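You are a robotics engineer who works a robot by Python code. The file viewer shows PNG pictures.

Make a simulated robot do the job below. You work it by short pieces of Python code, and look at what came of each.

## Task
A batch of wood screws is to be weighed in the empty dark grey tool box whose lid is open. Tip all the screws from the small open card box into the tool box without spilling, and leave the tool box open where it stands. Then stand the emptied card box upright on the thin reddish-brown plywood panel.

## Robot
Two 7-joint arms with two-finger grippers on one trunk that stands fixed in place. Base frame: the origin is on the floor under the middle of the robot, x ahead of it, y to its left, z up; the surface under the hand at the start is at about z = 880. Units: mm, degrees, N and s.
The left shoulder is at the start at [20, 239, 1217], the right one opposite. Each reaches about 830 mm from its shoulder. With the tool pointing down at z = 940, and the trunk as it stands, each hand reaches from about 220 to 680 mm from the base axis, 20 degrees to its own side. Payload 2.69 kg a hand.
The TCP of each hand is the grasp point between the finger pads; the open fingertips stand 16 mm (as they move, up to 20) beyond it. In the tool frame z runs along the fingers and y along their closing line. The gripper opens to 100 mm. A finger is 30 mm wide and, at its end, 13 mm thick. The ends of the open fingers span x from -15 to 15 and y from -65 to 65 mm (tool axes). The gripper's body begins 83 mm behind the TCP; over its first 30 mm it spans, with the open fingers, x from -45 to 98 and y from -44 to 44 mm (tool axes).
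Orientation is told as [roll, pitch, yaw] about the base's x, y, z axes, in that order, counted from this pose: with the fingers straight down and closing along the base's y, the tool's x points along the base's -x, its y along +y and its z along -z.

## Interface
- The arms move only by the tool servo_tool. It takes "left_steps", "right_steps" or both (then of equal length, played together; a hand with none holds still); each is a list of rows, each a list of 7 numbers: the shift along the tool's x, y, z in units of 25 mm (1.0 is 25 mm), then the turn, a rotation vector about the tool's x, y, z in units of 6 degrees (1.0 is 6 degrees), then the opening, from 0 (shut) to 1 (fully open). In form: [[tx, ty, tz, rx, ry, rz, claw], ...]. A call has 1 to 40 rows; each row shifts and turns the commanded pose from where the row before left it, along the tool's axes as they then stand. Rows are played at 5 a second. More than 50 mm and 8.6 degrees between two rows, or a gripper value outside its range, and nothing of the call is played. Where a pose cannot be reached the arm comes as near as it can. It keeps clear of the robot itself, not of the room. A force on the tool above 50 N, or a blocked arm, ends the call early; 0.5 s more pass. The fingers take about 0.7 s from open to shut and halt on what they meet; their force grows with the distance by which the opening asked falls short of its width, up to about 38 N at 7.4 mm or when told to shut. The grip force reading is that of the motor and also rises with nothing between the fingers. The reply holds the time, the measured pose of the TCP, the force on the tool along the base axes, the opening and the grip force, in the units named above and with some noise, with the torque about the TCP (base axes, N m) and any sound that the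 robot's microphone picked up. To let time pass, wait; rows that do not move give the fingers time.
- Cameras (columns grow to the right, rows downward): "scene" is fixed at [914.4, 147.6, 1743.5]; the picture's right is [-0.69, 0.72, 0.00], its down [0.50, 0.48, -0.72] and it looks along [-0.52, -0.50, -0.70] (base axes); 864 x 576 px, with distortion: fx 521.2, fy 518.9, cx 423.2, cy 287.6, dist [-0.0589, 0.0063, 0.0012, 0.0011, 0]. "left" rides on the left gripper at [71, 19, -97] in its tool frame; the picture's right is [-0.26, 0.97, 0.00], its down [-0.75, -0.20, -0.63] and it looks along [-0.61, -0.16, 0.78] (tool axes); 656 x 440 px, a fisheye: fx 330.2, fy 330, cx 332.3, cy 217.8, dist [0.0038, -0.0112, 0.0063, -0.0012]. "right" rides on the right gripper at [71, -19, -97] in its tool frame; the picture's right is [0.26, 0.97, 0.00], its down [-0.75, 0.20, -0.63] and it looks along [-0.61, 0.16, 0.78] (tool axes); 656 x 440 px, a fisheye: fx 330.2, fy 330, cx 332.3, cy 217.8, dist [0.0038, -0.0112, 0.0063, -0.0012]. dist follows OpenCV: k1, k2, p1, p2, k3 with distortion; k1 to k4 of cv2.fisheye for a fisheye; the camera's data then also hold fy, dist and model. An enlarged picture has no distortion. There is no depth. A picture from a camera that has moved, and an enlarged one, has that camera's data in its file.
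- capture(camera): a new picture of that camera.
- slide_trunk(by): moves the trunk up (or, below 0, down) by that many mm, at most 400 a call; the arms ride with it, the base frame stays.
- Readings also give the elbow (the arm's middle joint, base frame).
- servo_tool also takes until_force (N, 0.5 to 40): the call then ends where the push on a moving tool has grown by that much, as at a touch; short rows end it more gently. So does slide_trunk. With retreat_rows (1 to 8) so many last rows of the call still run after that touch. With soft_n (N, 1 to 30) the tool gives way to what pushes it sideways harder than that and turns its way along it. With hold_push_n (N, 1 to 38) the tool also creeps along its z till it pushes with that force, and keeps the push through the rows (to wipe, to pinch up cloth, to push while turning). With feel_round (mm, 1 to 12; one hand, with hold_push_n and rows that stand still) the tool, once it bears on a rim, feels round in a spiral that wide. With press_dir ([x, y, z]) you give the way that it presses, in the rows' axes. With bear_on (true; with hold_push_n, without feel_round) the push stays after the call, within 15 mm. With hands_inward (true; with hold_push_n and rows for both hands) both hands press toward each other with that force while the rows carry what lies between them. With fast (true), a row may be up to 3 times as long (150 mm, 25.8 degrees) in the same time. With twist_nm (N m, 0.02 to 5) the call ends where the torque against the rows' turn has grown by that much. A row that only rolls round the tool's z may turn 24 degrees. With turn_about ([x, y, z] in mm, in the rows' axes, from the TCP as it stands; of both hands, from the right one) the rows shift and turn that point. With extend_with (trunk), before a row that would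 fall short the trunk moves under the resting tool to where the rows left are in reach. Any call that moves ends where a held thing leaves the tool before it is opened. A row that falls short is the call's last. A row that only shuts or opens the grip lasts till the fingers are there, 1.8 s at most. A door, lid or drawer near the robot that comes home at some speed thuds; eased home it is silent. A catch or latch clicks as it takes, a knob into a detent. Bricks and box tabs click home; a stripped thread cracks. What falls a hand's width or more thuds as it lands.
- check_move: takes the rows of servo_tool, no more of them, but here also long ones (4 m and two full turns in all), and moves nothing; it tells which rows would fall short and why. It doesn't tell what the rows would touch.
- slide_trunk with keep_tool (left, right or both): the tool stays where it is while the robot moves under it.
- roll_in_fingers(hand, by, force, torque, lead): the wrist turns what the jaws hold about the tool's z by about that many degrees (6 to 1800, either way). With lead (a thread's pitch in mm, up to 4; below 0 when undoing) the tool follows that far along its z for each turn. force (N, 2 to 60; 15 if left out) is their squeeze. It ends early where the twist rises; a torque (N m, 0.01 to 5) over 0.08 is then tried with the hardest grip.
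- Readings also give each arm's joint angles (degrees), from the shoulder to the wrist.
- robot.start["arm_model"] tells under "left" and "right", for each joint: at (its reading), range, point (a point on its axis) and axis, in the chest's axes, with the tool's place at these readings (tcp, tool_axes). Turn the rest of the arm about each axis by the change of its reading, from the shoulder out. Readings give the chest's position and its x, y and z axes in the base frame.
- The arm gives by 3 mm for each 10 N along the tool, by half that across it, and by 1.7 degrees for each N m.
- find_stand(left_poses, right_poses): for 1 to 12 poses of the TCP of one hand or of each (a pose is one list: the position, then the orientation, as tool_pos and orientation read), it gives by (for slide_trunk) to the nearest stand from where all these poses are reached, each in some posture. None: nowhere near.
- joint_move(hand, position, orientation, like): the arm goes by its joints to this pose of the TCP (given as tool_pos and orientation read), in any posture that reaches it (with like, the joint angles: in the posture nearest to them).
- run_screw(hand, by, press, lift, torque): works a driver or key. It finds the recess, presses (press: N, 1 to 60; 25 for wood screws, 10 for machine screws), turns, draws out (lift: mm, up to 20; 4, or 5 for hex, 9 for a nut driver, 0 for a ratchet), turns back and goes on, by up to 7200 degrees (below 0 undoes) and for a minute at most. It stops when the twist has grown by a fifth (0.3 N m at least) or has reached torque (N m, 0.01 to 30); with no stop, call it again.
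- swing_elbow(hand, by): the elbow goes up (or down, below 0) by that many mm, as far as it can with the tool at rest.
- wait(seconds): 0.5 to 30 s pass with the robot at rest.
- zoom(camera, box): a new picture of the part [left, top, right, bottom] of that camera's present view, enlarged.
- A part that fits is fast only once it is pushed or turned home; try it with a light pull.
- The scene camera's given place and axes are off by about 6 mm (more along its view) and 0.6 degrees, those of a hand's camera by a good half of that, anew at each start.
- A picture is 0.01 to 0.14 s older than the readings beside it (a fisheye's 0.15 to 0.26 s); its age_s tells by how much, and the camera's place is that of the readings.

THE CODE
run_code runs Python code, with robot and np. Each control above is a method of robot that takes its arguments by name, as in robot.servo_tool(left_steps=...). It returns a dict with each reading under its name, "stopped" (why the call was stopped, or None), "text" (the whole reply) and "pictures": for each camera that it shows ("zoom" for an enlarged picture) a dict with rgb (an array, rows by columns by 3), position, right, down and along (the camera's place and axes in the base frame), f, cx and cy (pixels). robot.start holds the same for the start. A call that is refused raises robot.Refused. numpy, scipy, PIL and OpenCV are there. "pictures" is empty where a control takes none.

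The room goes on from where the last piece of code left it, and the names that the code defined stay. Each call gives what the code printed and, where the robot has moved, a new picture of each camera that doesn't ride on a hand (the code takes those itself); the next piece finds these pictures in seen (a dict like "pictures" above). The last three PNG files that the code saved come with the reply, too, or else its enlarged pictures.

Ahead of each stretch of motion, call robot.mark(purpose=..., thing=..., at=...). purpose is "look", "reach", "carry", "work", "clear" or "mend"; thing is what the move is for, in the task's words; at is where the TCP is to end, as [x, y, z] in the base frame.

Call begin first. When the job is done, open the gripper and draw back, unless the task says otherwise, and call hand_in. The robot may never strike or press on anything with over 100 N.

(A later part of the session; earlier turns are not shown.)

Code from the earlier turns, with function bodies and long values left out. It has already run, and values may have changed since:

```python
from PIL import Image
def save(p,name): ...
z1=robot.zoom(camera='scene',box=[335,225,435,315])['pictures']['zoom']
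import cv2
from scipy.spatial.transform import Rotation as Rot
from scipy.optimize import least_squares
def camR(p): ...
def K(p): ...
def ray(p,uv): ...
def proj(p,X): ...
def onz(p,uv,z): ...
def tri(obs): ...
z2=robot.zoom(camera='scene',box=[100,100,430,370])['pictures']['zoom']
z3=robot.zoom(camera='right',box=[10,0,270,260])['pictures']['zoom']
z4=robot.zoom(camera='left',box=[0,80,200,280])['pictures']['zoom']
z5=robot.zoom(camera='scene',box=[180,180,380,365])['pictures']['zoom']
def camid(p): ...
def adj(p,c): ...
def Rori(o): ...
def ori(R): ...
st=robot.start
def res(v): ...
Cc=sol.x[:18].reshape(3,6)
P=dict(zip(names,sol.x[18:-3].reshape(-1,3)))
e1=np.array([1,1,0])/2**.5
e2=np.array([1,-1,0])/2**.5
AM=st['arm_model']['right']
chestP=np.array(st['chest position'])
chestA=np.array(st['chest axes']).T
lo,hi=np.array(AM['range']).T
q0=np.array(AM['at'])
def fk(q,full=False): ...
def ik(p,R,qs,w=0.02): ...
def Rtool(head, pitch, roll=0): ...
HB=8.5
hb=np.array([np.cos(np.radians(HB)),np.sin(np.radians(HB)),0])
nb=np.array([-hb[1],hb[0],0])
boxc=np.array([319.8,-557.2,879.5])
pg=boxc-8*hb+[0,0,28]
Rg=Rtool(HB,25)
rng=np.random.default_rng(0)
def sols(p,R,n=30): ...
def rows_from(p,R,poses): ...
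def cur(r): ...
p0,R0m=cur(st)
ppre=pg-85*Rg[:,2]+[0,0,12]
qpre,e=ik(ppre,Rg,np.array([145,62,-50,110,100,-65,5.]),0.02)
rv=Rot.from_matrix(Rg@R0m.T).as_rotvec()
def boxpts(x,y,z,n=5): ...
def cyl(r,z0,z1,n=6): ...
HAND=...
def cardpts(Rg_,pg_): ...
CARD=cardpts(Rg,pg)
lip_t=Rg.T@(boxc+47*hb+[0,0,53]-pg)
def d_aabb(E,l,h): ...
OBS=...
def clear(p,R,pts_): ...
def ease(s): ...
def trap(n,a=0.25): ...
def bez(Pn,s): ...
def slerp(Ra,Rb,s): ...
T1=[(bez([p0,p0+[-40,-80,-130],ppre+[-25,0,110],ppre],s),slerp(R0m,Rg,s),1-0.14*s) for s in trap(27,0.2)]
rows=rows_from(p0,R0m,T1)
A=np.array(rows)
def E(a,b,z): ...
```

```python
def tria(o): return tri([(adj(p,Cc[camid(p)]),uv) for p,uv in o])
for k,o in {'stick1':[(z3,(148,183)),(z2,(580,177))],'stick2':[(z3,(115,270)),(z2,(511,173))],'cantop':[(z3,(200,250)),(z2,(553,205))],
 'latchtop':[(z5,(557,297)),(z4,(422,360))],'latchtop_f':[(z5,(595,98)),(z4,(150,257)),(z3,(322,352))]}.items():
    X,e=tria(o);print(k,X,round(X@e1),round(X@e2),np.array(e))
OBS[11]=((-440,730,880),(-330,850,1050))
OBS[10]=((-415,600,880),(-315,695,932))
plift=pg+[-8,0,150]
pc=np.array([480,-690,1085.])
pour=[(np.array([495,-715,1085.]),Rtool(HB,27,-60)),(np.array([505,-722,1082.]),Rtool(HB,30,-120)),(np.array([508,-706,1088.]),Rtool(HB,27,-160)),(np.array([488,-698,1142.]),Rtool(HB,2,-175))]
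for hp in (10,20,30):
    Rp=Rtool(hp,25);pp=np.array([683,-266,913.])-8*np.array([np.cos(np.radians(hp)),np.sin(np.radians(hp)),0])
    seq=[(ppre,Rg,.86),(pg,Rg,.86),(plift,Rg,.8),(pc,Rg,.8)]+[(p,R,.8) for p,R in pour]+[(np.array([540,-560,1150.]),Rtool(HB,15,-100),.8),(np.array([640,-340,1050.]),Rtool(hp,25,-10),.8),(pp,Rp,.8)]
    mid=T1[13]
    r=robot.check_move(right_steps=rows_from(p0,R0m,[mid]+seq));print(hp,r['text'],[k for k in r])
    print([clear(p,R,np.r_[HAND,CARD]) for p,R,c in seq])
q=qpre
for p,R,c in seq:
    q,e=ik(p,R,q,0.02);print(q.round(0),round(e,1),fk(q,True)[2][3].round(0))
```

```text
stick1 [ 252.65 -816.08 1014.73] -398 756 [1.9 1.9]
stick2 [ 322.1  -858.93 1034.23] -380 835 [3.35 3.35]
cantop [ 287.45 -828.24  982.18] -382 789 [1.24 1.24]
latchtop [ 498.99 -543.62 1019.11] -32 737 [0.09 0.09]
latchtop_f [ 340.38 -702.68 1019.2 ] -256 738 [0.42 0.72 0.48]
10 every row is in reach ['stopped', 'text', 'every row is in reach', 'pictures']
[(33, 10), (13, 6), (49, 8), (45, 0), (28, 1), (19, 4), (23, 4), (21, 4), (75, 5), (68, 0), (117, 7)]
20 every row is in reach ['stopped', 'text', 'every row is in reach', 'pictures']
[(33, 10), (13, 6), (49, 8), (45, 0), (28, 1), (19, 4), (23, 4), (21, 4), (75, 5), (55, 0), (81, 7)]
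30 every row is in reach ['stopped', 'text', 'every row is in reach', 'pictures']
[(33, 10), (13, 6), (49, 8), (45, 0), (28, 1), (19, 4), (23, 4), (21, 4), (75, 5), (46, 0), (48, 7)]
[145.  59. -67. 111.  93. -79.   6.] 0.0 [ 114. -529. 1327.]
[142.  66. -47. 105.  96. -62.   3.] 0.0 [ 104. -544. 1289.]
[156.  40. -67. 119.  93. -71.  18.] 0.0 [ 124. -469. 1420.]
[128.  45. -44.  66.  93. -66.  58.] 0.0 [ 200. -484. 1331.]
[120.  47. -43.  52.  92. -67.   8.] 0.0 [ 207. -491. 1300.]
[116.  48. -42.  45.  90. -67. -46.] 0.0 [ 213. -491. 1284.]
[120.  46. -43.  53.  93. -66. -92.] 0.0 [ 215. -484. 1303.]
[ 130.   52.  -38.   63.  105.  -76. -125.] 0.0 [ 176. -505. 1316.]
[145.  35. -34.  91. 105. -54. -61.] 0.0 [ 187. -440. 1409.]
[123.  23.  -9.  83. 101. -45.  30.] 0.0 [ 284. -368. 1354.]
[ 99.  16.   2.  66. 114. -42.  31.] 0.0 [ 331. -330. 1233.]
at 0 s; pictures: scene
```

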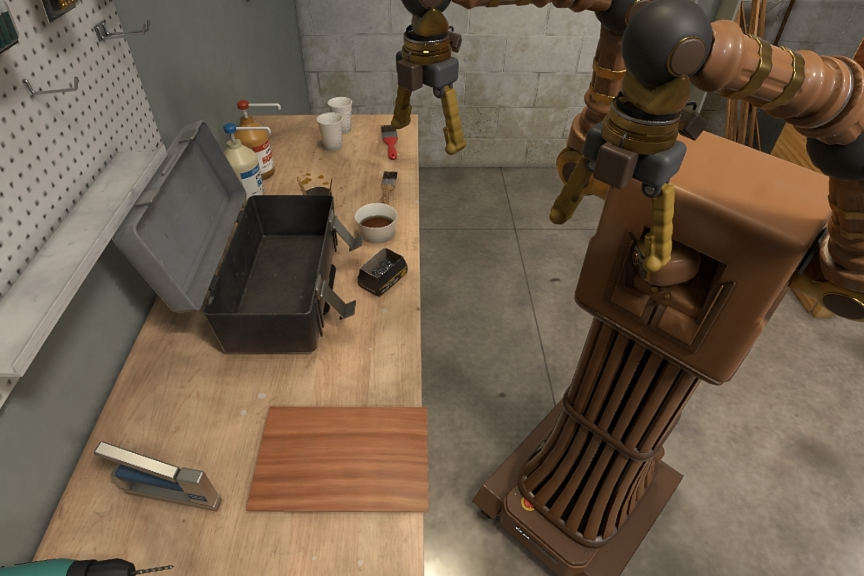

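```python
def show(r):
    print({k:r[k] for k in r if k.startswith('right') or k in('stopped','time_s','chest position')}); 
    for l in r['text'].split('\n'):
        if 'sound' in l.lower() or 'heard' in l.lower() or 'short' in l.lower(): print(l)
robot.mark(purpose='reach',thing='small open card box of screws',at=[float(x) for x in pg])
r=robot.servo_tool(right_steps=rows_from(p0,R0m,T1));show(r);print(r['text'])
R1=robot.capture(camera='right')['pictures']['right'];save(R1,'r1.png')
uv=proj(R1,[P[k] for k in 'ABCD']);print(uv)
```

```text
{'stopped': None, 'time_s': 6.5, 'right_tool_pos': [235.6, -568.8, 955.3], 'right_orientation': [1.0, 65.1, -170.6], 'right_ft_force': [-0.6, -0.3, -0.5], 'right_ft_torque': [-0.02, 0.02, -0.01], 'right_opening': 85.9, 'right_grasp_force': 0.1, 'right_joint angles': [150.5, 60.4, -72.2, 112.0, 89.9, -79.8, 4.0], 'right_elbow': [93.6, -533.4, 1330.2], "right joints allow a turn about the tool's z of": [160.0, -170.0], 'chest position': [19.7, 0.7, 1213.8]}
time_s: 6.5
left_tool_pos: [432.6, -24.8, 1380.0]
left_orientation: [0.2, 0.2, 0.0]
left_ft_force: [-0.6, -0.2, 0.8]
left_ft_torque: [-0.01, 0.03, 0.05]
left_opening: 99.9
left_grasp_force: 0.1
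left_joint angles: [153.0, -16.3, 32.2, 41.2, -2.4, -107.0, 35.0]
left_elbow: [180.2, 130.6, 1475.8]
right_tool_pos: [235.6, -568.8, 955.3]
right_orientation: [1.0, 65.1, -170.6]
right_ft_force: [-0.6, -0.3, -0.5]
right_ft_torque: [-0.02, 0.02, -0.01]
right_opening: 85.9
right_grasp_force: 0.1
right_joint angles: [150.5, 60.4, -72.2, 112.0, 89.9, -79.8, 4.0]
right_elbow: [93.6, -533.4, 1330.2]
right joints allow a turn about the tool's z of: [160.0, -170.0]
trunk travel left (down, up): [-444.0, 246.0]
chest position: [19.7, 0.7, 1213.8]
chest axes: [[0.9999, -0.0001, -0.0171], [0.0001, 1.0, 0.0001], [0.0171, -0.0001, 0.9999]]
[[309.12  38.57]
 [386.37  59.91]
 [383.88 172.46]
 [278.89 145.54]]
at 7 s; pictures: scene, r1.png
```

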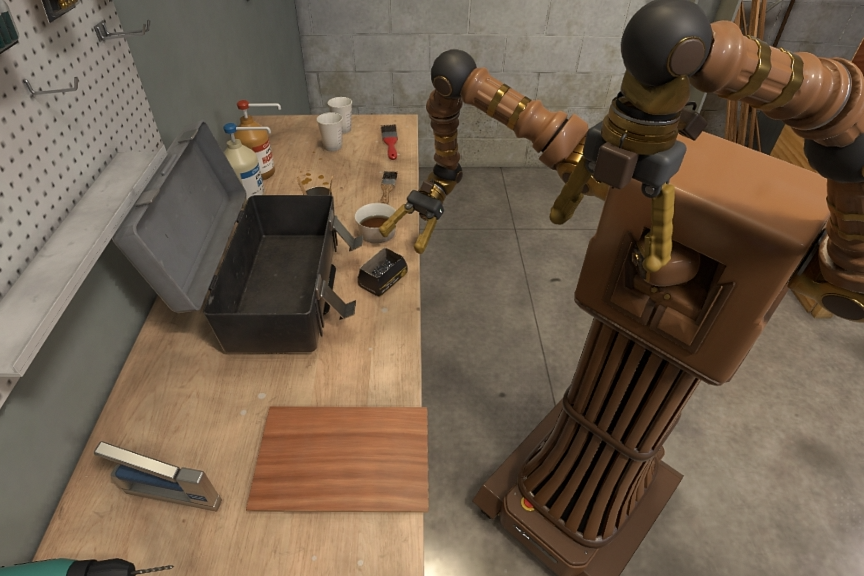

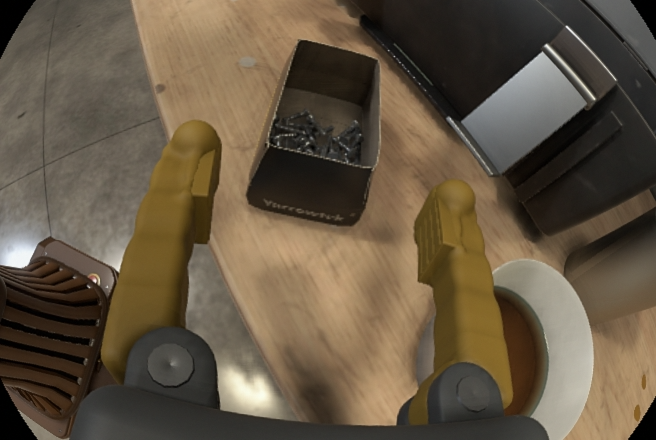

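```python
za=robot.zoom(camera='right',box=[215,25,425,235])['pictures']['zoom'];save(za,'za.png')
zs=robot.zoom(camera='scene',box=[330,170,490,305])['pictures']['zoom'];save(zs,'zs.png')
p1,R1m=cur(r)
print(proj(za,[P[k] for k in 'ABCD']),proj(za,P["D'"]))
for sg in(1,-1): print(proj(R1,p1+R1m@np.array([0,sg*52,12])), proj(adj(zs,Cc[0]),p1+R1m@np.array([0,sg*53,11])))
```

```text
[[301.37  80.06]
 [526.07 150.71]
 [507.95 486.22]
 [224.83 411.93]] [[172.31 574.93]]
[[447.87 213.3 ]] [[324.34 265.04]]
[[206.7  159.87]] [[473.08 335.53]]
at 7 s; pictures: za.png, zs.png
```

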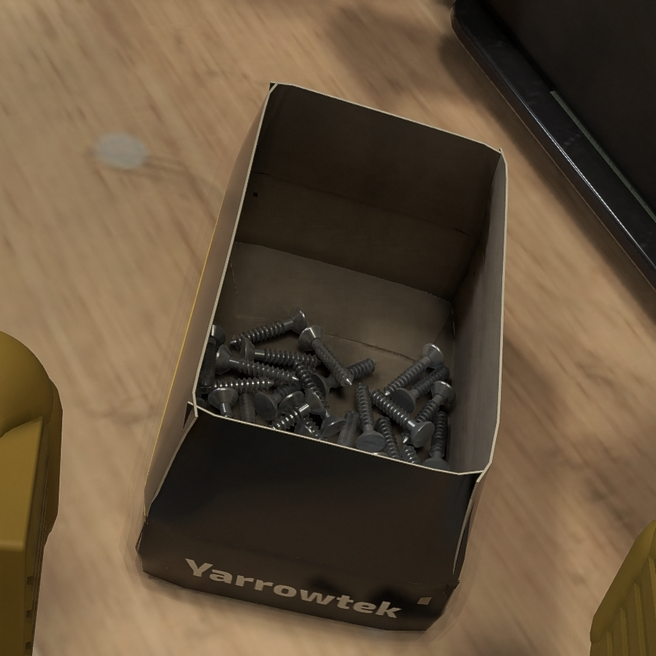

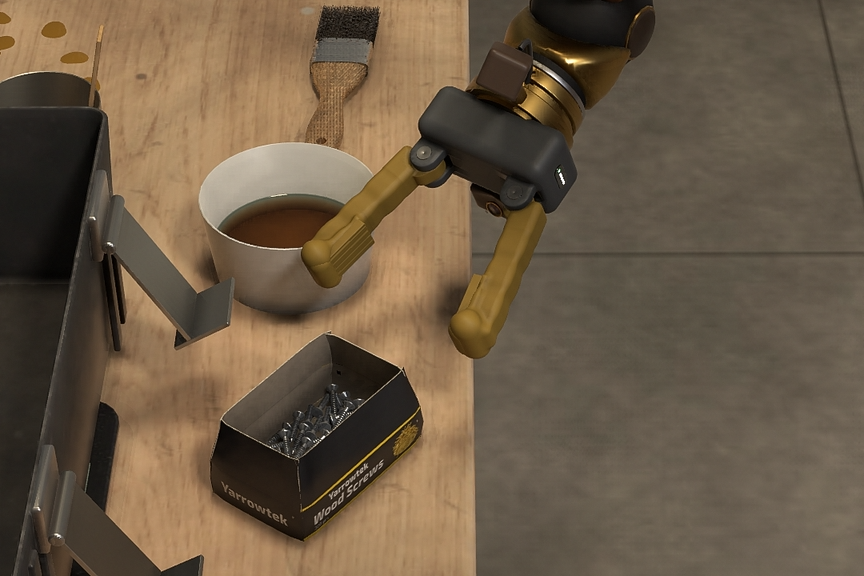

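```python
def tooldir(p,uv,R): return ray(p,uv)@R
cpos=R1m.T@(R1['position']-p1);print(cpos)
for name,uvs,xt in(('tips',[(197,143),(453,201)],6),('pins',[(171,365),(474,393)],17),('pad rear',[(209,243),(421,281)],10)):
    d=tooldir(R1,uvs,R1m);X=cpos+d*((xt-cpos[0])/d[:,0])[:,None];print(name,X,X.mean(0))
S1=adj(z1,Cc[0])
for k,uv,uv1 in(('A',(272,84),(390,337)),('B',(503,151),(274,276)),('C',(486,473),(436,146)),('D',(194,405),(548,200)),("D'",(143,571),(575,301))):
    X,e=tri([(za,uv),(S1,uv1)]);Y=onz(za,uv,P[k][2])[0];print(k,X,np.array(e),'onz',Y,'d',(Y-P[k])@hb,(Y-P[k])@nb)
print(onz(za,[(143,571),(428,631)],880))
```

```text
[ 70.28 -19.46 -97.62]
tips [[  6.   -56.89  13.31]
 [  6.    51.95  13.3 ]] [ 6.   -2.47 13.31]
pins [[ 17.   -32.77 -76.99]
 [ 17.    24.43 -76.42]] [ 17.    -4.17 -76.7 ]
pad rear [[ 10.   -35.16 -40.8 ]
 [ 10.    22.01 -40.34]] [ 10.    -6.57 -40.57]
A [ 361.1  -520.21  932.88] [3.07 3.07] onz [ 357.   -518.3   933.61] d -4.335125032644534 5.986341492552602
B [ 369.82 -573.94  933.38] [2.6 2.6] onz [ 366.5  -571.67  933.7 ] d -2.582593221994297 5.636428397850808
C [ 278.42 -587.5   932.96] [1.78 1.78] onz [ 278.37 -586.21  931.41] d 1.8070600929731424 4.479252794170116
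D [ 269.94 -534.18  933.34] [2.49 2.49] onz [ 269.02 -532.08  932.12] d -0.1025531931866874 5.463262164743386
D' [ 261.61 -529.19  880.58] [2.84 2.84] onz [ 260.29 -526.85  879.29] d -0.5251708080396627 6.451698617242395
[[ 259.95 -526.97  880.  ]
 [ 269.73 -593.07  880.  ]]
at 7 s; pictures: none, as the robot has not moved
```

```python
boxc=boxc+1.8*nb; pg=boxc-8*hb+[0,0,28.5]
T2=[(bez([p1,p1+0.45*(pg-p1)+[0,0,-2],pg],s),slerp(R1m,Rg,min(1,2*s)),0.86) for s in trap(8,0.3)]
T2+=[(pg,Rg,0.76),(pg,Rg,0.68),(pg,Rg,0.615),(pg,Rg,0.615),(pg,Rg,0.615)]
print([clear(p,R,HAND) for p,R,c in T2])
robot.mark(purpose='reach',thing='small open card box of screws',at=[float(x) for x in pg])
r=robot.servo_tool(right_steps=rows_from(p1,R1m,T2));show(r)
R2=robot.capture(camera='right')['pictures']['right'];save(R2,'r2.png')
zs=robot.zoom(camera='scene',box=[330,200,460,305])['pictures']['zoom'];save(zs,'zs.png')
```

```text
[(34, 10), (35, 10), (30, 6), (22, 6), (15, 6), (18, 6), (15, 6), (15, 6), (15, 6), (15, 6), (15, 6), (15, 6), (15, 6)]
{'stopped': None, 'time_s': 10.0, 'right_tool_pos': [310.6, -557.0, 907.1], 'right_orientation': [-0.4, 65.0, -171.9], 'right_ft_force': [-1.2, 1.4, 2.0], 'right_mean force': [-0.94, 0.83, 1.27], 'right_ft_torque': [-0.03, 0.0, -0.02], 'right_opening': 78.6, 'right_grasp_force': 33.7, 'right_joint angles': [148.9, 67.7, -54.0, 106.6, 93.3, -63.0, 2.4], 'right_elbow': [85.2, -545.4, 1289.7], "right joints allow a turn about the tool's z of": [170.0, -170.0], 'chest position': [19.6, 1.0, 1213.8]}
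at 10 s; pictures: scene, r2.png, zs.png
```

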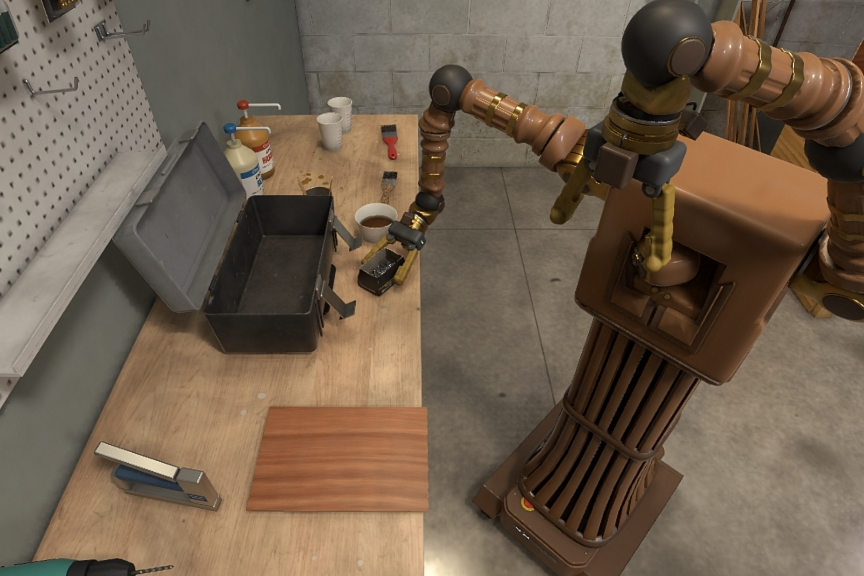

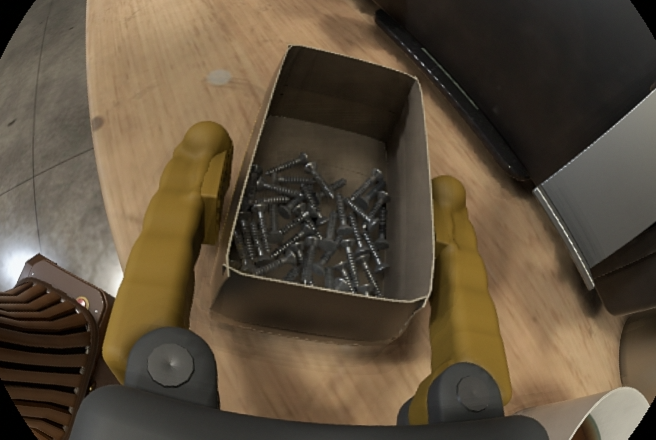

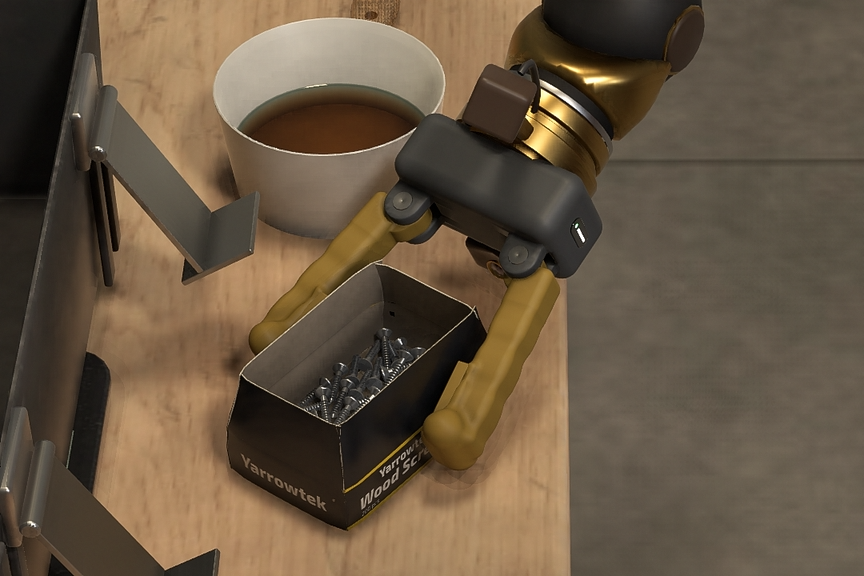

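```python
zb=robot.zoom(camera='right',box=[130,110,330,380])['pictures']['zoom'];save(zb,'zb.png')
zc=robot.zoom(camera='right',box=[330,140,530,410])['pictures']['zoom'];save(zc,'zc.png')
zd=robot.zoom(camera='scene',box=[350,235,430,300])['pictures']['zoom'];save(zd,'zd.png')
p2,R2m=cur(r)
Sz=adj(zs,Cc[0])
for k,uv,uv1 in(('A',(290,46),(341,426)),('B',(416,78),(241,375)),('C',(428,300),(376,263)),('D',(225,267),(475,308))):
    X,e=tri([(R2,uv),(Sz,uv1)]);print(k,X,np.array(e),'moved',onz(Sz,uv1,P[k][2])[0]-P[k],'tool',R2m.T@(X-p2))
print(onz(Sz,(348,529),880.6)-P["A'"])
for name,uv,uv1 in(('pinL',(171,365),(518,256)),('pinR',(474,393),(403,203)),('padrearL',(206,243),(452,377)),('padrearL2',(216,243),(456,361))):
    X,e=tri([(R2,uv),(Sz,uv1)]);print(name,np.array(e),'tool',R2m.T@(X-p2))
```

```text
A [ 361.3  -521.48  932.78] [2.41 2.41] moved [0.22 0.12 0.  ] tool [ 46.6  -27.75  39.37]
B [ 370.62 -574.87  932.84] [2.22 2.22] moved [ 0.93 -0.13  0.  ] tool [47.38 26.43 40.51]
C [ 279.22 -590.26  931.38] [1.91 1.91] moved [ 1.79 -1.76 -0.  ] tool [  6.9   28.21 -42.87]
D [ 270.58 -535.2   934.5 ] [2.19 2.19] moved [ 0.22 -1.4   0.  ] tool [  9.39 -27.53 -44.51]
[[-1.09 -0.61  0.03]]
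pinL [1.98 1.98] tool [ 13.09 -32.24 -73.57]
pinR [1.33 1.33] tool [  8.8   33.84 -72.81]
padrearL [8.02 8.02] tool [ -5.72 -34.22 -19.06]
padrearL2 [5.73 5.73] tool [ -1.6  -31.67 -23.96]
at 10 s; pictures: zb.png, zc.png, zd.png
```

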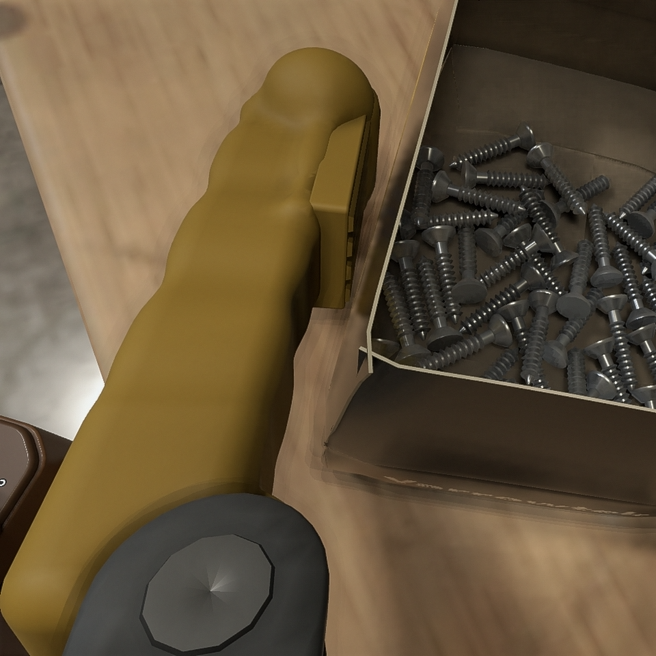

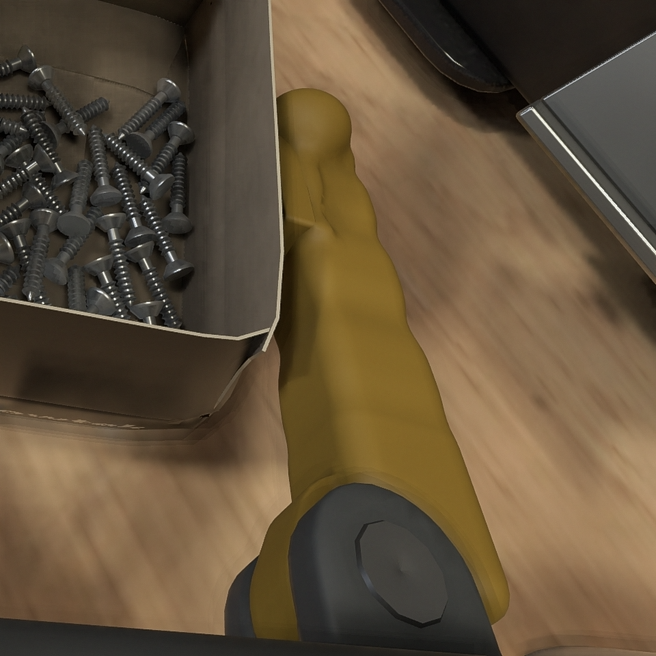

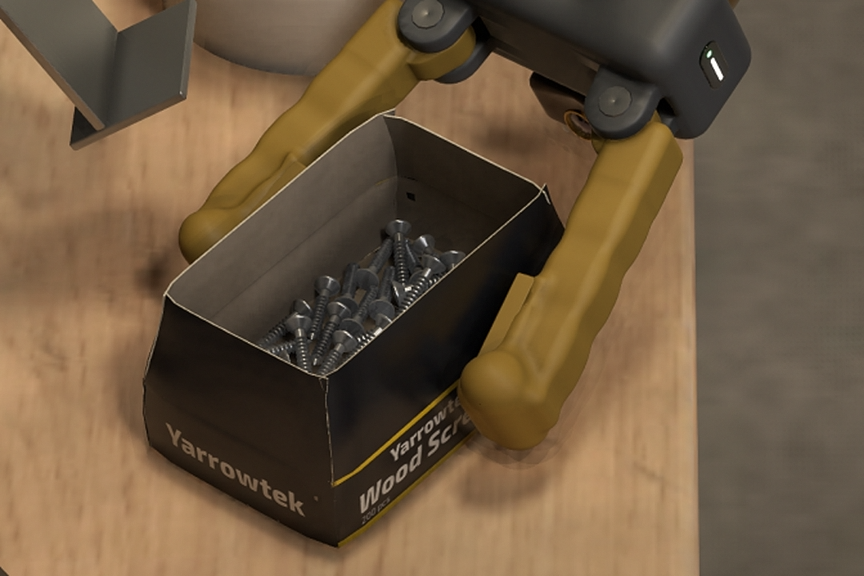

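```python
GR=0.615
pg2,Rg2=p2.copy(),R2m.copy()
CARD=cardpts(Rg2,pg2)
HC=np.r_[HAND,CARD]
pc=np.array([478,-690,1088.])
T3=[(bez([p2,p2+[-4,2,110],p2+[-15,10,215],pc+[-110,85,12],pc],s),slerp(R2m,Rg,min(1,3*s)),GR) for s in trap(18,0.3)]
print([clear(p,R,HC) for p,R,c in T3]);print(np.array([p for p,R,c in T3]).round(0))
rows=rows_from(p2,R2m,T3);print(robot.check_move(right_steps=rows)['text'])
```

```text
[(14, 6), (15, 6), (15, 6), (17, 6), (17, 6), (31, 6), (34, 8), (44, 8), (45, 0), (42, 0), (44, 0), (42, 4), (40, 4), (41, 4), (42, 0), (41, 0), (45, 0), (47, 0)]
[[ 310. -557.  910.]
 [ 310. -557.  920.]
 [ 309. -556.  936.]
 [ 309. -556.  958.]
 [ 308. -556.  984.]
 [ 309. -557. 1013.]
 [ 313. -560. 1038.]
 [ 319. -565. 1059.]
 [ 329. -573. 1075.]
 [ 342. -584. 1086.]
 [ 359. -597. 1093.]
 [ 381. -614. 1096.]
 [ 406. -634. 1096.]
 [ 430. -653. 1094.]
 [ 450. -668. 1091.]
 [ 465. -680. 1089.]
 [ 475. -688. 1088.]
 [ 478. -690. 1088.]]
every row is in reach
at 10 s; pictures: scene
```

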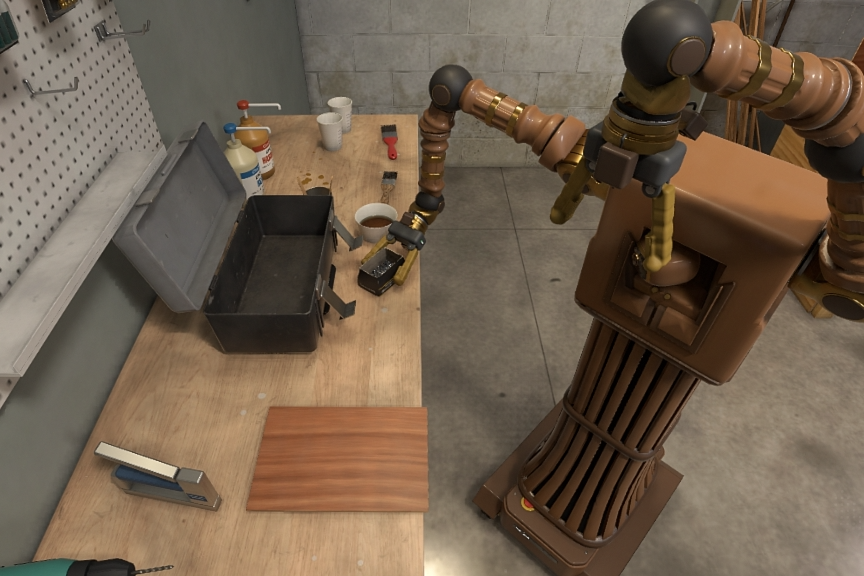

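```python
pl=np.array([314,-560,1065.])
T3=[(bez([p2,p2+[-3,2,90],pl],s),slerp(R2m,Rg,min(1,3*s)),GR) for s in trap(9,0.35)]
robot.mark(purpose='carry',thing='card box of screws, to above the tool box',at=[float(x) for x in pc])
r=robot.servo_tool(right_steps=rows_from(p2,R2m,T3));show(r)
R3=robot.capture(camera='right')['pictures']['right'];save(R3,'r3.png')
zs=robot.zoom(camera='scene',box=[300,130,460,260])['pictures']['zoom'];save(zs,'zs.png')
```

```text
{'stopped': None, 'time_s': 12.2, 'right_tool_pos': [313.6, -558.2, 1064.0], 'right_orientation': [-0.1, 64.8, -171.7], 'right_ft_force': [0.0, -0.5, -5.5], 'right_ft_torque': [-0.01, 0.04, 0.0], 'right_opening': 72.6, 'right_grasp_force': 37.7, 'right_joint angles': [153.3, 38.3, -68.9, 119.4, 94.2, -76.6, 18.7], 'right_elbow': [137.2, -460.7, 1423.5], "right joints allow a turn about the tool's z of": [150.0, -190.0], 'chest position': [21.4, -0.9, 1217.4]}
at 12 s; pictures: scene, r3.png, zs.png
```

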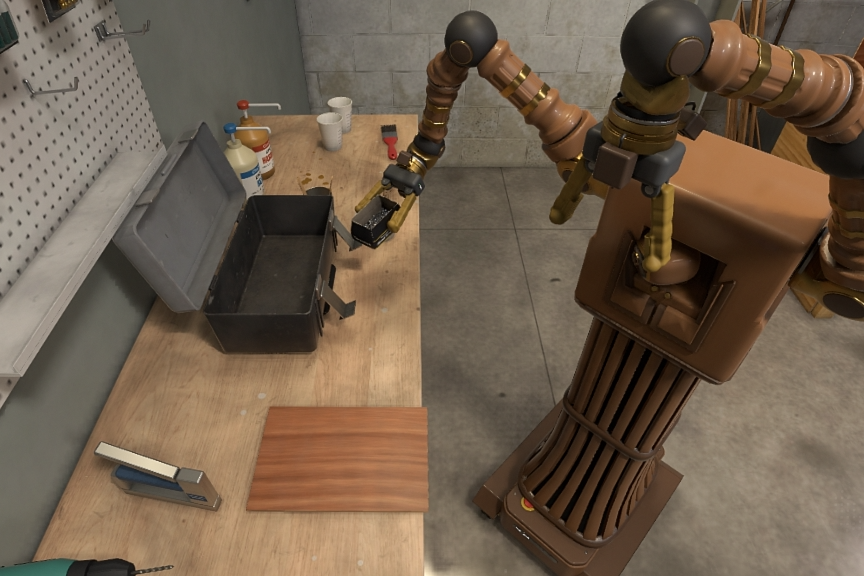

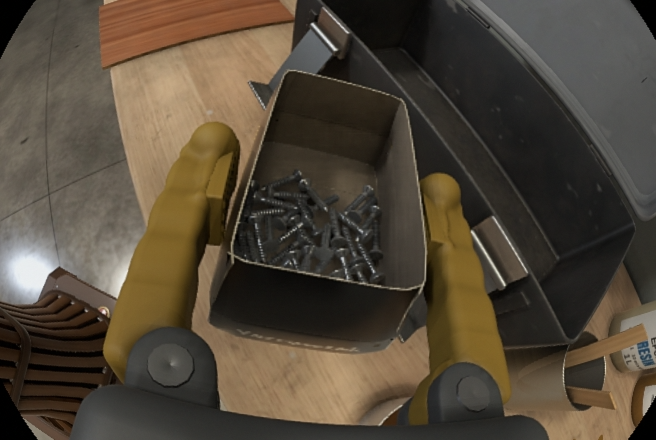

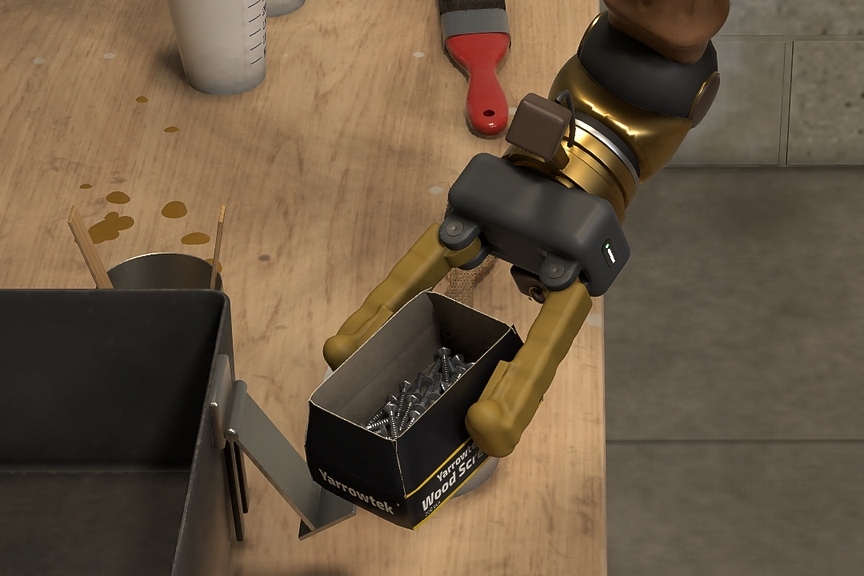

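```python
p3,R3m=cur(r)
Sz=adj(zs,Cc[0]);Q={}
for k,uv,uv1 in(('A',(286,71),(396,439)),('B',(403,99),(309,400)),('C',(422,289),(429,291)),('D',(230,253),(512,327))):
    X,e=tri([(R3,uv),(Sz,uv1)]);Q[k]=X;print(k,X,np.array(e),'tool',R3m.T@(X-p3))
r=robot.wait(seconds=1.0);show(r)
R4=robot.capture(camera='right')['pictures']['right'];save(R4,'r4.png')
zb=robot.zoom(camera='right',box=[170,50,490,370])['pictures']['zoom'];save(zb,'zb.png')
def shift(Ra,Rb,uvs):
    a=cv2.cvtColor(np.asarray(Ra['rgb']).astype(np.uint8),cv2.COLOR_RGB2GRAY);b=cv2.cvtColor(np.asarray(Rb['rgb']).astype(np.uint8),cv2.COLOR_RGB2GRAY)
    u=np.array(uvs,np.float32).reshape(-1,1,2);v,_,_=cv2.calcOpticalFlowPyrLK(a,b,u,None,winSize=(15,15));return (v-u).reshape(-1,2)
print(shift(R3,R4,[(286,71),(403,99),(422,289),(230,253)]))
```

```text
A [ 367.14 -524.16 1073.96] [2.22 2.22] tool [ 33.67 -25.87  48.19]
B [ 376.7  -577.8  1073.67] [1.61 1.61] tool [34.13 28.59 49.77]
C [ 285.88 -591.12 1086.68] [1.1 1.1] tool [  6.82  28.51 -38.82]
D [ 278.56 -537.25 1088.23] [1.67 1.67] tool [  8.45 -25.85 -38.91]
{'stopped': None, 'time_s': 13.2, 'right_tool_pos': [313.5, -558.4, 1063.9], 'right_orientation': [-0.2, 64.8, -171.7], 'right_ft_force': [-0.6, -0.7, -6.2], 'right_mean force': [-0.1, 0.13, -6.48], 'right_ft_torque': [0.0, 0.0, 0.0], 'right_opening': 72.6, 'right_grasp_force': 38.0, 'right_joint angles': [153.3, 38.3, -68.9, 119.4, 94.2, -76.6, 18.7], 'right_elbow': [137.2, -460.7, 1423.5], 'chest position': [21.3, -1.0, 1217.4]}
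[[ 0.33  0.09]
 [-0.25  0.04]
 [ 0.06 -0.11]
 [ 0.01 -0.  ]]
at 13 s; pictures: scene, r4.png, zb.png
```

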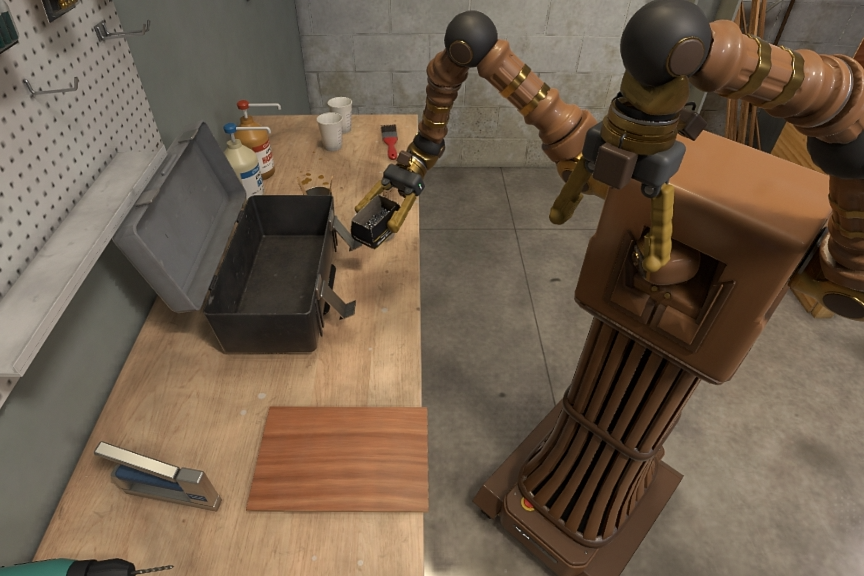

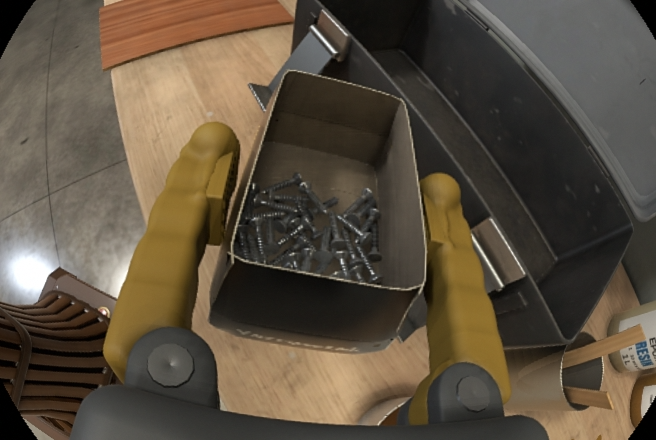

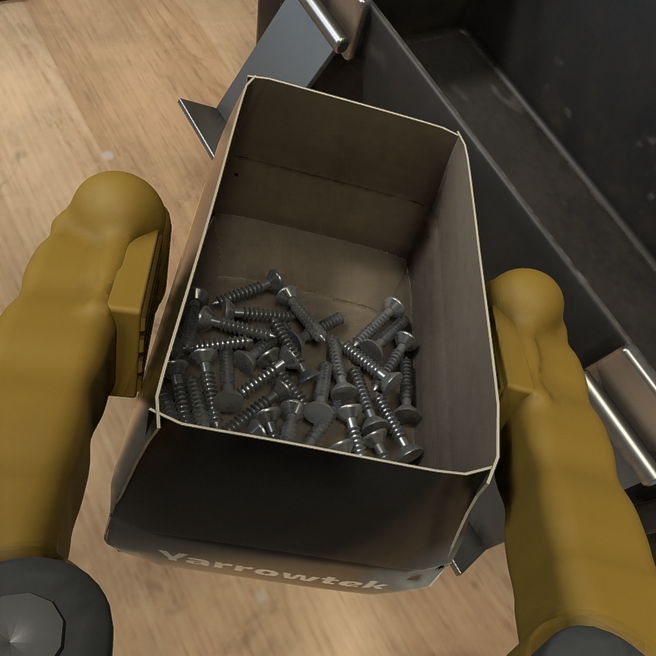

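```python
p3,R3m=cur(r)
def boxframe(Qt):
    c=np.mean([Qt[k] for k in 'ABCD'],0);f=Qt['A']+Qt['B']-Qt['C']-Qt['D'];f/=np.linalg.norm(f)
    n=Qt['A']+Qt['D']-Qt['B']-Qt['C'];n-=f*(n@f);n/=np.linalg.norm(n);u=np.cross(f,n)
    return c-53*u,np.c_[f,n,u]
bo,bR=boxframe({k:R3m.T@(Q[k]-p3) for k in Q});print(bo,bR,np.degrees(np.arctan2(bR[0,0],bR[2,0])))
def cardpts2(bo,bR):
    return np.array([bo+bR@[a*L,b*W,H] for L,W,H in((54,33,0),(54,33,23),(47,27,53)) for a in np.linspace(-1,1,5) for b in(-1,0,1)])
CARD=cardpts2(bo,bR);HC=np.r_[HAND,CARD]
lip_t=bo+bR@[20,22,53]
OBS[4]=((-256,722,985),(-210,742,1021));OBS[5]=((-30,722,985),(14,742,1021))
keys=[]
for pit,ro in((25,0),(25,-30),(25,-60),(24,-90),(22,-115),(20,-135),(16,-150),(11,-162),(6,-172)):
    R=Rtool(HB,pit,ro);l=E(-118,858,0);p=l-R@lip_t
    for z in range(1030,1200,2):
        p[2]=z
        if clear(p,R,HC)[0]>=20:break
    g=bR.T@R.T@[0,0,-1]
    print(pit,ro,p.round(0),'lipz',(p+R@lip_t)[2].round(0),'tip',np.degrees(np.arccos(-g[2])).round(0),'g',g,clear(p,R,HC))
```

```text
[-29.86   0.42  20.31] [[ 0.29  0.01  0.96]
 [ 0.   -1.    0.01]
 [ 0.96 -0.   -0.29]] 16.644991593197332
25 0 [ 493. -716. 1042.] lipz 1056.0 tip 8.0 g [ 0.15 -0.01 -0.99] (21, 1)
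25 -30 [ 501. -725. 1198.] lipz 1199.0 tip 28.0 g [ 0.18  0.44 -0.88] (4, 1)
25 -60 [ 508. -726. 1198.] lipz 1184.0 tip 56.0 g [ 0.27  0.78 -0.57] (0, 1)
24 -90 [ 514. -719. 1198.] lipz 1169.0 tip 83.0 g [ 0.39  0.91 -0.13] (9, 1)
22 -115 [ 515. -707. 1090.] lipz 1053.0 tip 105.0 g [0.47 0.84 0.26] (20, 1)
20 -135 [ 513. -696. 1106.] lipz 1066.0 tip 122.0 g [0.52 0.67 0.53] (20, 0)
16 -150 [ 509. -688. 1114.] lipz 1075.0 tip 135.0 g [0.5  0.49 0.71] (20, 0)
11 -162 [ 504. -681. 1120.] lipz 1084.0 tip 147.0 g [0.45 0.32 0.84] (20, 0)
6 -172 [ 500. -677. 1130.] lipz 1098.0 tip 156.0 g [0.38 0.15 0.91] (21, 0)
at 13 s; pictures: none, as the robot has not moved
```

```python
from scipy.interpolate import PchipInterpolator as PC
ki=[0,3,6,9,12,16,20,23]
kv=np.array([[*p3,25,0],[330,-572,1090,25,0],[385,-615,1099,25,0],[445,-663,1098,25,-6],[484,-693,1095,25,-25],[501,-705,1092,25,-55],[507,-707,1090,24,-83],[508,-707,1090,23.5,-95]])
f=PC(ki,kv)
T4=[(f(i)[:3],Rtool(HB,*f(i)[3:]),GR) for i in range(1,24)]
print([clear(p,R,HC) for p,R,c in T4])
rows=rows_from(p3,R3m,T4);A=np.array(rows);print(np.linalg.norm(A[:,:3],axis=1).max()*25,np.linalg.norm(A[:,3:6],axis=1).max()*6)
kv2=np.array([[508,-707,1090,23.5,-95],[510,-703,1094,22,-115],[511,-696,1106,20,-135],[509,-690,1115,16,-150],[505,-685,1122,11,-162],[502,-682,1132,6,-172]])
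f2=PC([0,7,16,22,26,30],kv2)
T5=[(f2(i)[:3],Rtool(HB,*f2(i)[3:]),GR) for i in range(1,31)]
print([clear(p,R,HC) for p,R,c in T5])
ck=robot.check_move(right_steps=rows_from(p3,R3m,T4+T5[2::3]));print(ck['text'])
if 'every row' in ck['text'] and min(clear(p,R,HC)[0] for p,R,c in T4)>=15:
    robot.mark(purpose='work',thing='tip the screws from the card box into the tool box',at=[508.,-707.,1090.])
    r=robot.servo_tool(right_steps=rows);show(r)
    R5=robot.capture(camera='right')['pictures']['right'];save(R5,'r5.png')
    zs=robot.zoom(camera='scene',box=[170,130,430,360])['pictures']['zoom'];save(zs,'zs.png')
```

```text
[(57, 0), (52, 0), (45, 0), (35, 0), (32, 0), (34, 0), (33, 0), (37, 0), (41, 0), (44, 0), (50, 0), (39, 1), (31, 1), (25, 1), (21, 1), (18, 1), (18, 1), (18, 1), (18, 1), (20, 1), (21, 1), (22, 1), (24, 1)]
27.136829322738087 7.722413793103438
[(25, 1), (27, 1), (28, 1), (30, 1), (29, 1), (28, 1), (25, 0), (23, 0), (21, 0), (20, 0), (19, 0), (18, 0), (18, 0), (18, 0), (18, 0), (19, 0), (20, 0), (20, 0), (21, 0), (21, 0), (22, 0), (22, 0), (23, 0), (22, 0), (23, 0), (23, 0), (24, 0), (24, 0), (24, 0), (24, 0)]
every row is in reach
{'stopped': None, 'time_s': 18.4, 'right_tool_pos': [509.8, -708.1, 1090.8], 'right_orientation': [66.2, -4.4, -79.3], 'right_ft_force': [-0.1, -0.1, -5.9], 'right_ft_torque': [0.11, 0.07, 0.01], 'right_opening': 72.6, 'right_grasp_force': 37.8, 'right_joint angles': [125.1, 47.5, -43.3, 57.0, 93.6, -68.0, -32.0], 'right_elbow': [200.3, -491.9, 1314.5], "right joints allow a turn about the tool's z of": [200.0, -140.0], 'chest position': [20.0, -0.1, 1215.3]}
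at 19 s; pictures: scene, r5.png, zs.png
```

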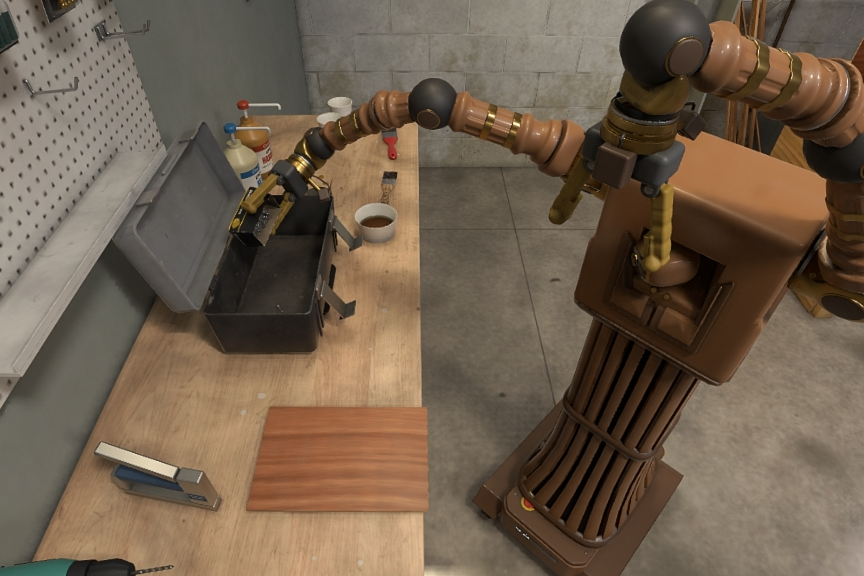

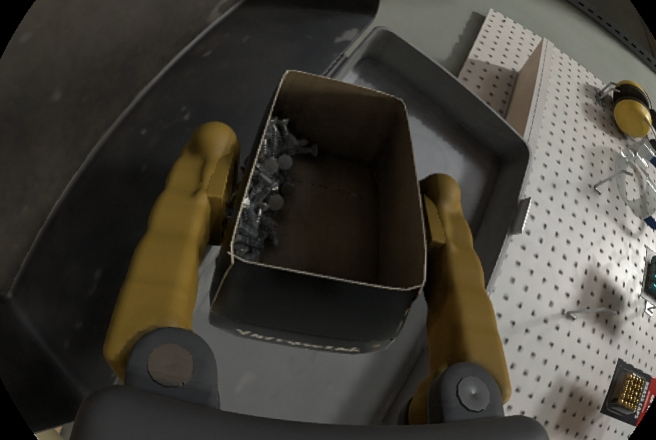

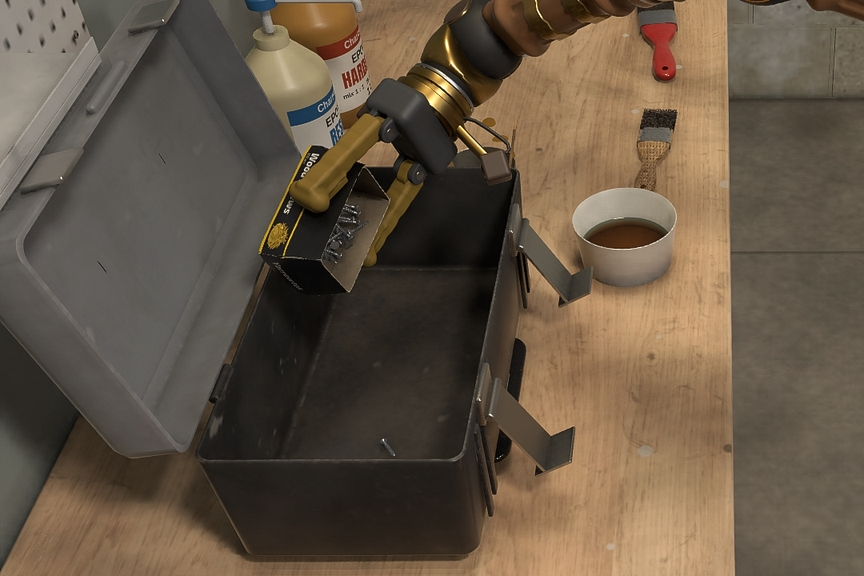

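```python
p4,R4m=cur(r)
robot.mark(purpose='work',thing='tip the screws from the card box into the tool box',at=[502.,-682.,1132.])
r=robot.servo_tool(right_steps=rows_from(p4,R4m,T5+[T5[-1]]*3));show(r)
R6=robot.capture(camera='right')['pictures']['right'];save(R6,'r6.png')
zb=robot.zoom(camera='right',box=[170,50,490,370])['pictures']['zoom'];save(zb,'zb.png')
zs=robot.zoom(camera='scene',box=[170,130,430,360])['pictures']['zoom'];save(zs,'zs.png')
```

```text
{'stopped': None, 'time_s': 26.5, 'right_tool_pos': [499.8, -680.5, 1131.9], 'right_orientation': [54.5, -80.3, -46.4], 'right_ft_force': [0.4, 0.5, -5.7], 'right_mean force': [-0.35, 0.17, -5.26], 'right_ft_torque': [0.01, 0.1, -0.01], 'right_opening': 72.6, 'right_grasp_force': 38.7, 'right_joint angles': [134.1, 49.0, -42.1, 70.2, 104.6, -75.1, -125.3], 'right_elbow': [176.3, -496.3, 1338.7], "right joints allow a turn about the tool's z of": [290.0, -50.0], 'chest position': [21.3, -0.8, 1216.8]}
at 27 s; pictures: scene, r6.png, zb.png, zs.png
```

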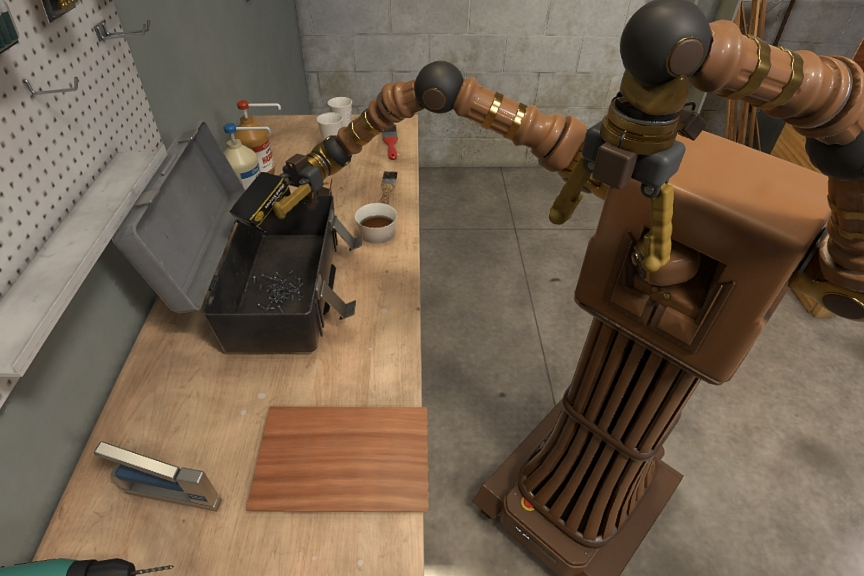

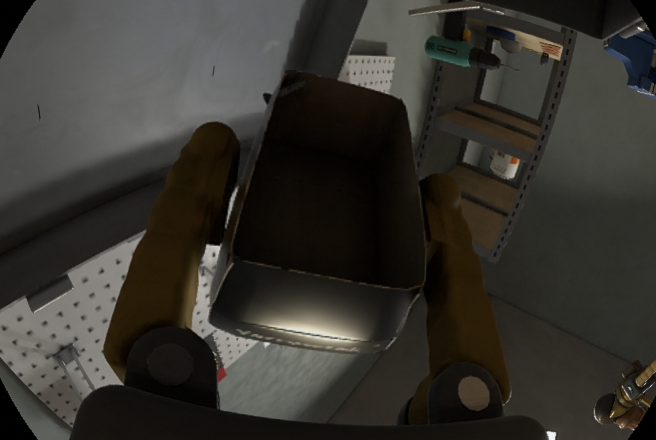

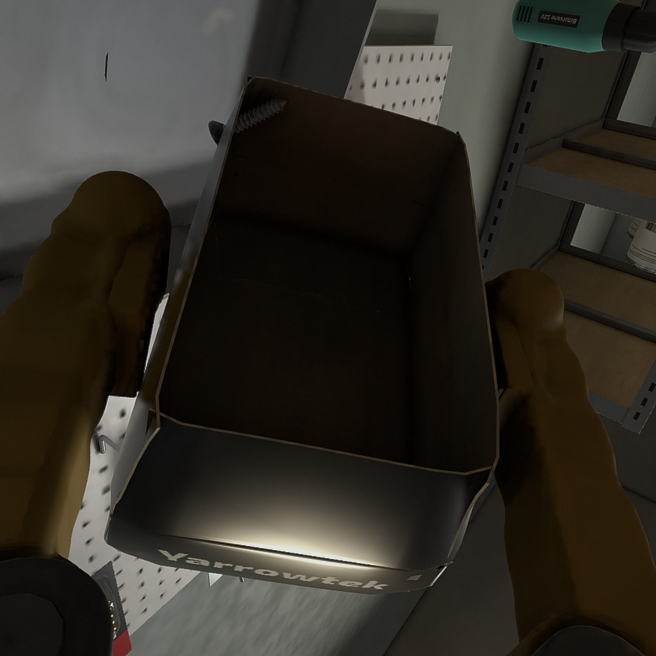

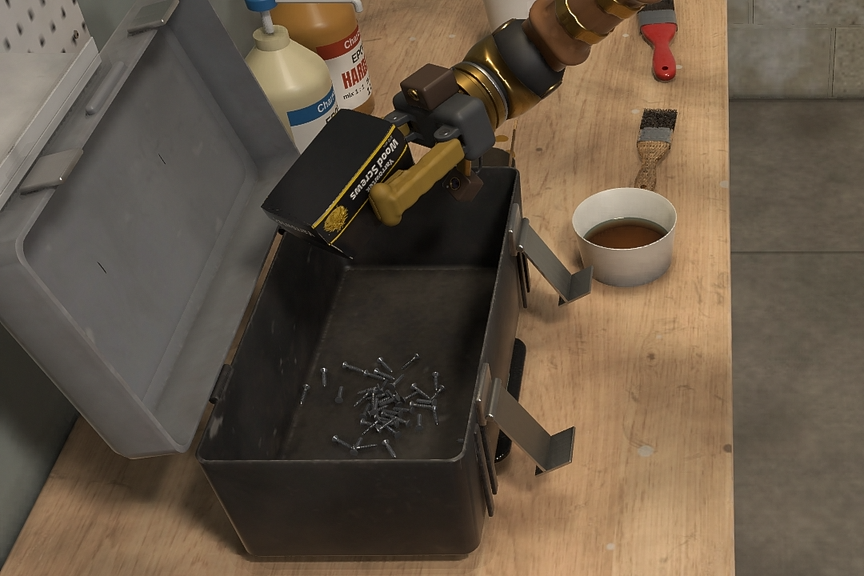

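```python
def enh(p,name,g=0.5,k=1.0):
    a=np.asarray(p['rgb']).astype(float)/255;Image.fromarray((np.clip(a*k,0,1)**g*255).astype(np.uint8)).save(name)
zb=robot.zoom(camera='right',box=[245,55,335,145])['pictures']['zoom'];enh(zb,'zb.png',0.55,2)
zc=robot.zoom(camera='scene',box=[235,195,305,250])['pictures']['zoom'];enh(zc,'zc.png',0.6,1.5)
L1=robot.capture(camera='left')['pictures']['left']
p5,R5m=cur(r)
uv=proj(L1,p5+R5m@(bo+bR@[47,27,50]))[0];print(uv)
zd=robot.zoom(camera='left',box=[max(0,int(uv[0])-30),int(uv[1])-35,max(0,int(uv[0])-30)+70,int(uv[1])+35])['pictures']['zoom'];enh(zd,'zd.png',0.6,1.5)
```

```text
[ 46.82 234.98]
at 27 s; pictures: zb.png, zc.png, zd.png
```

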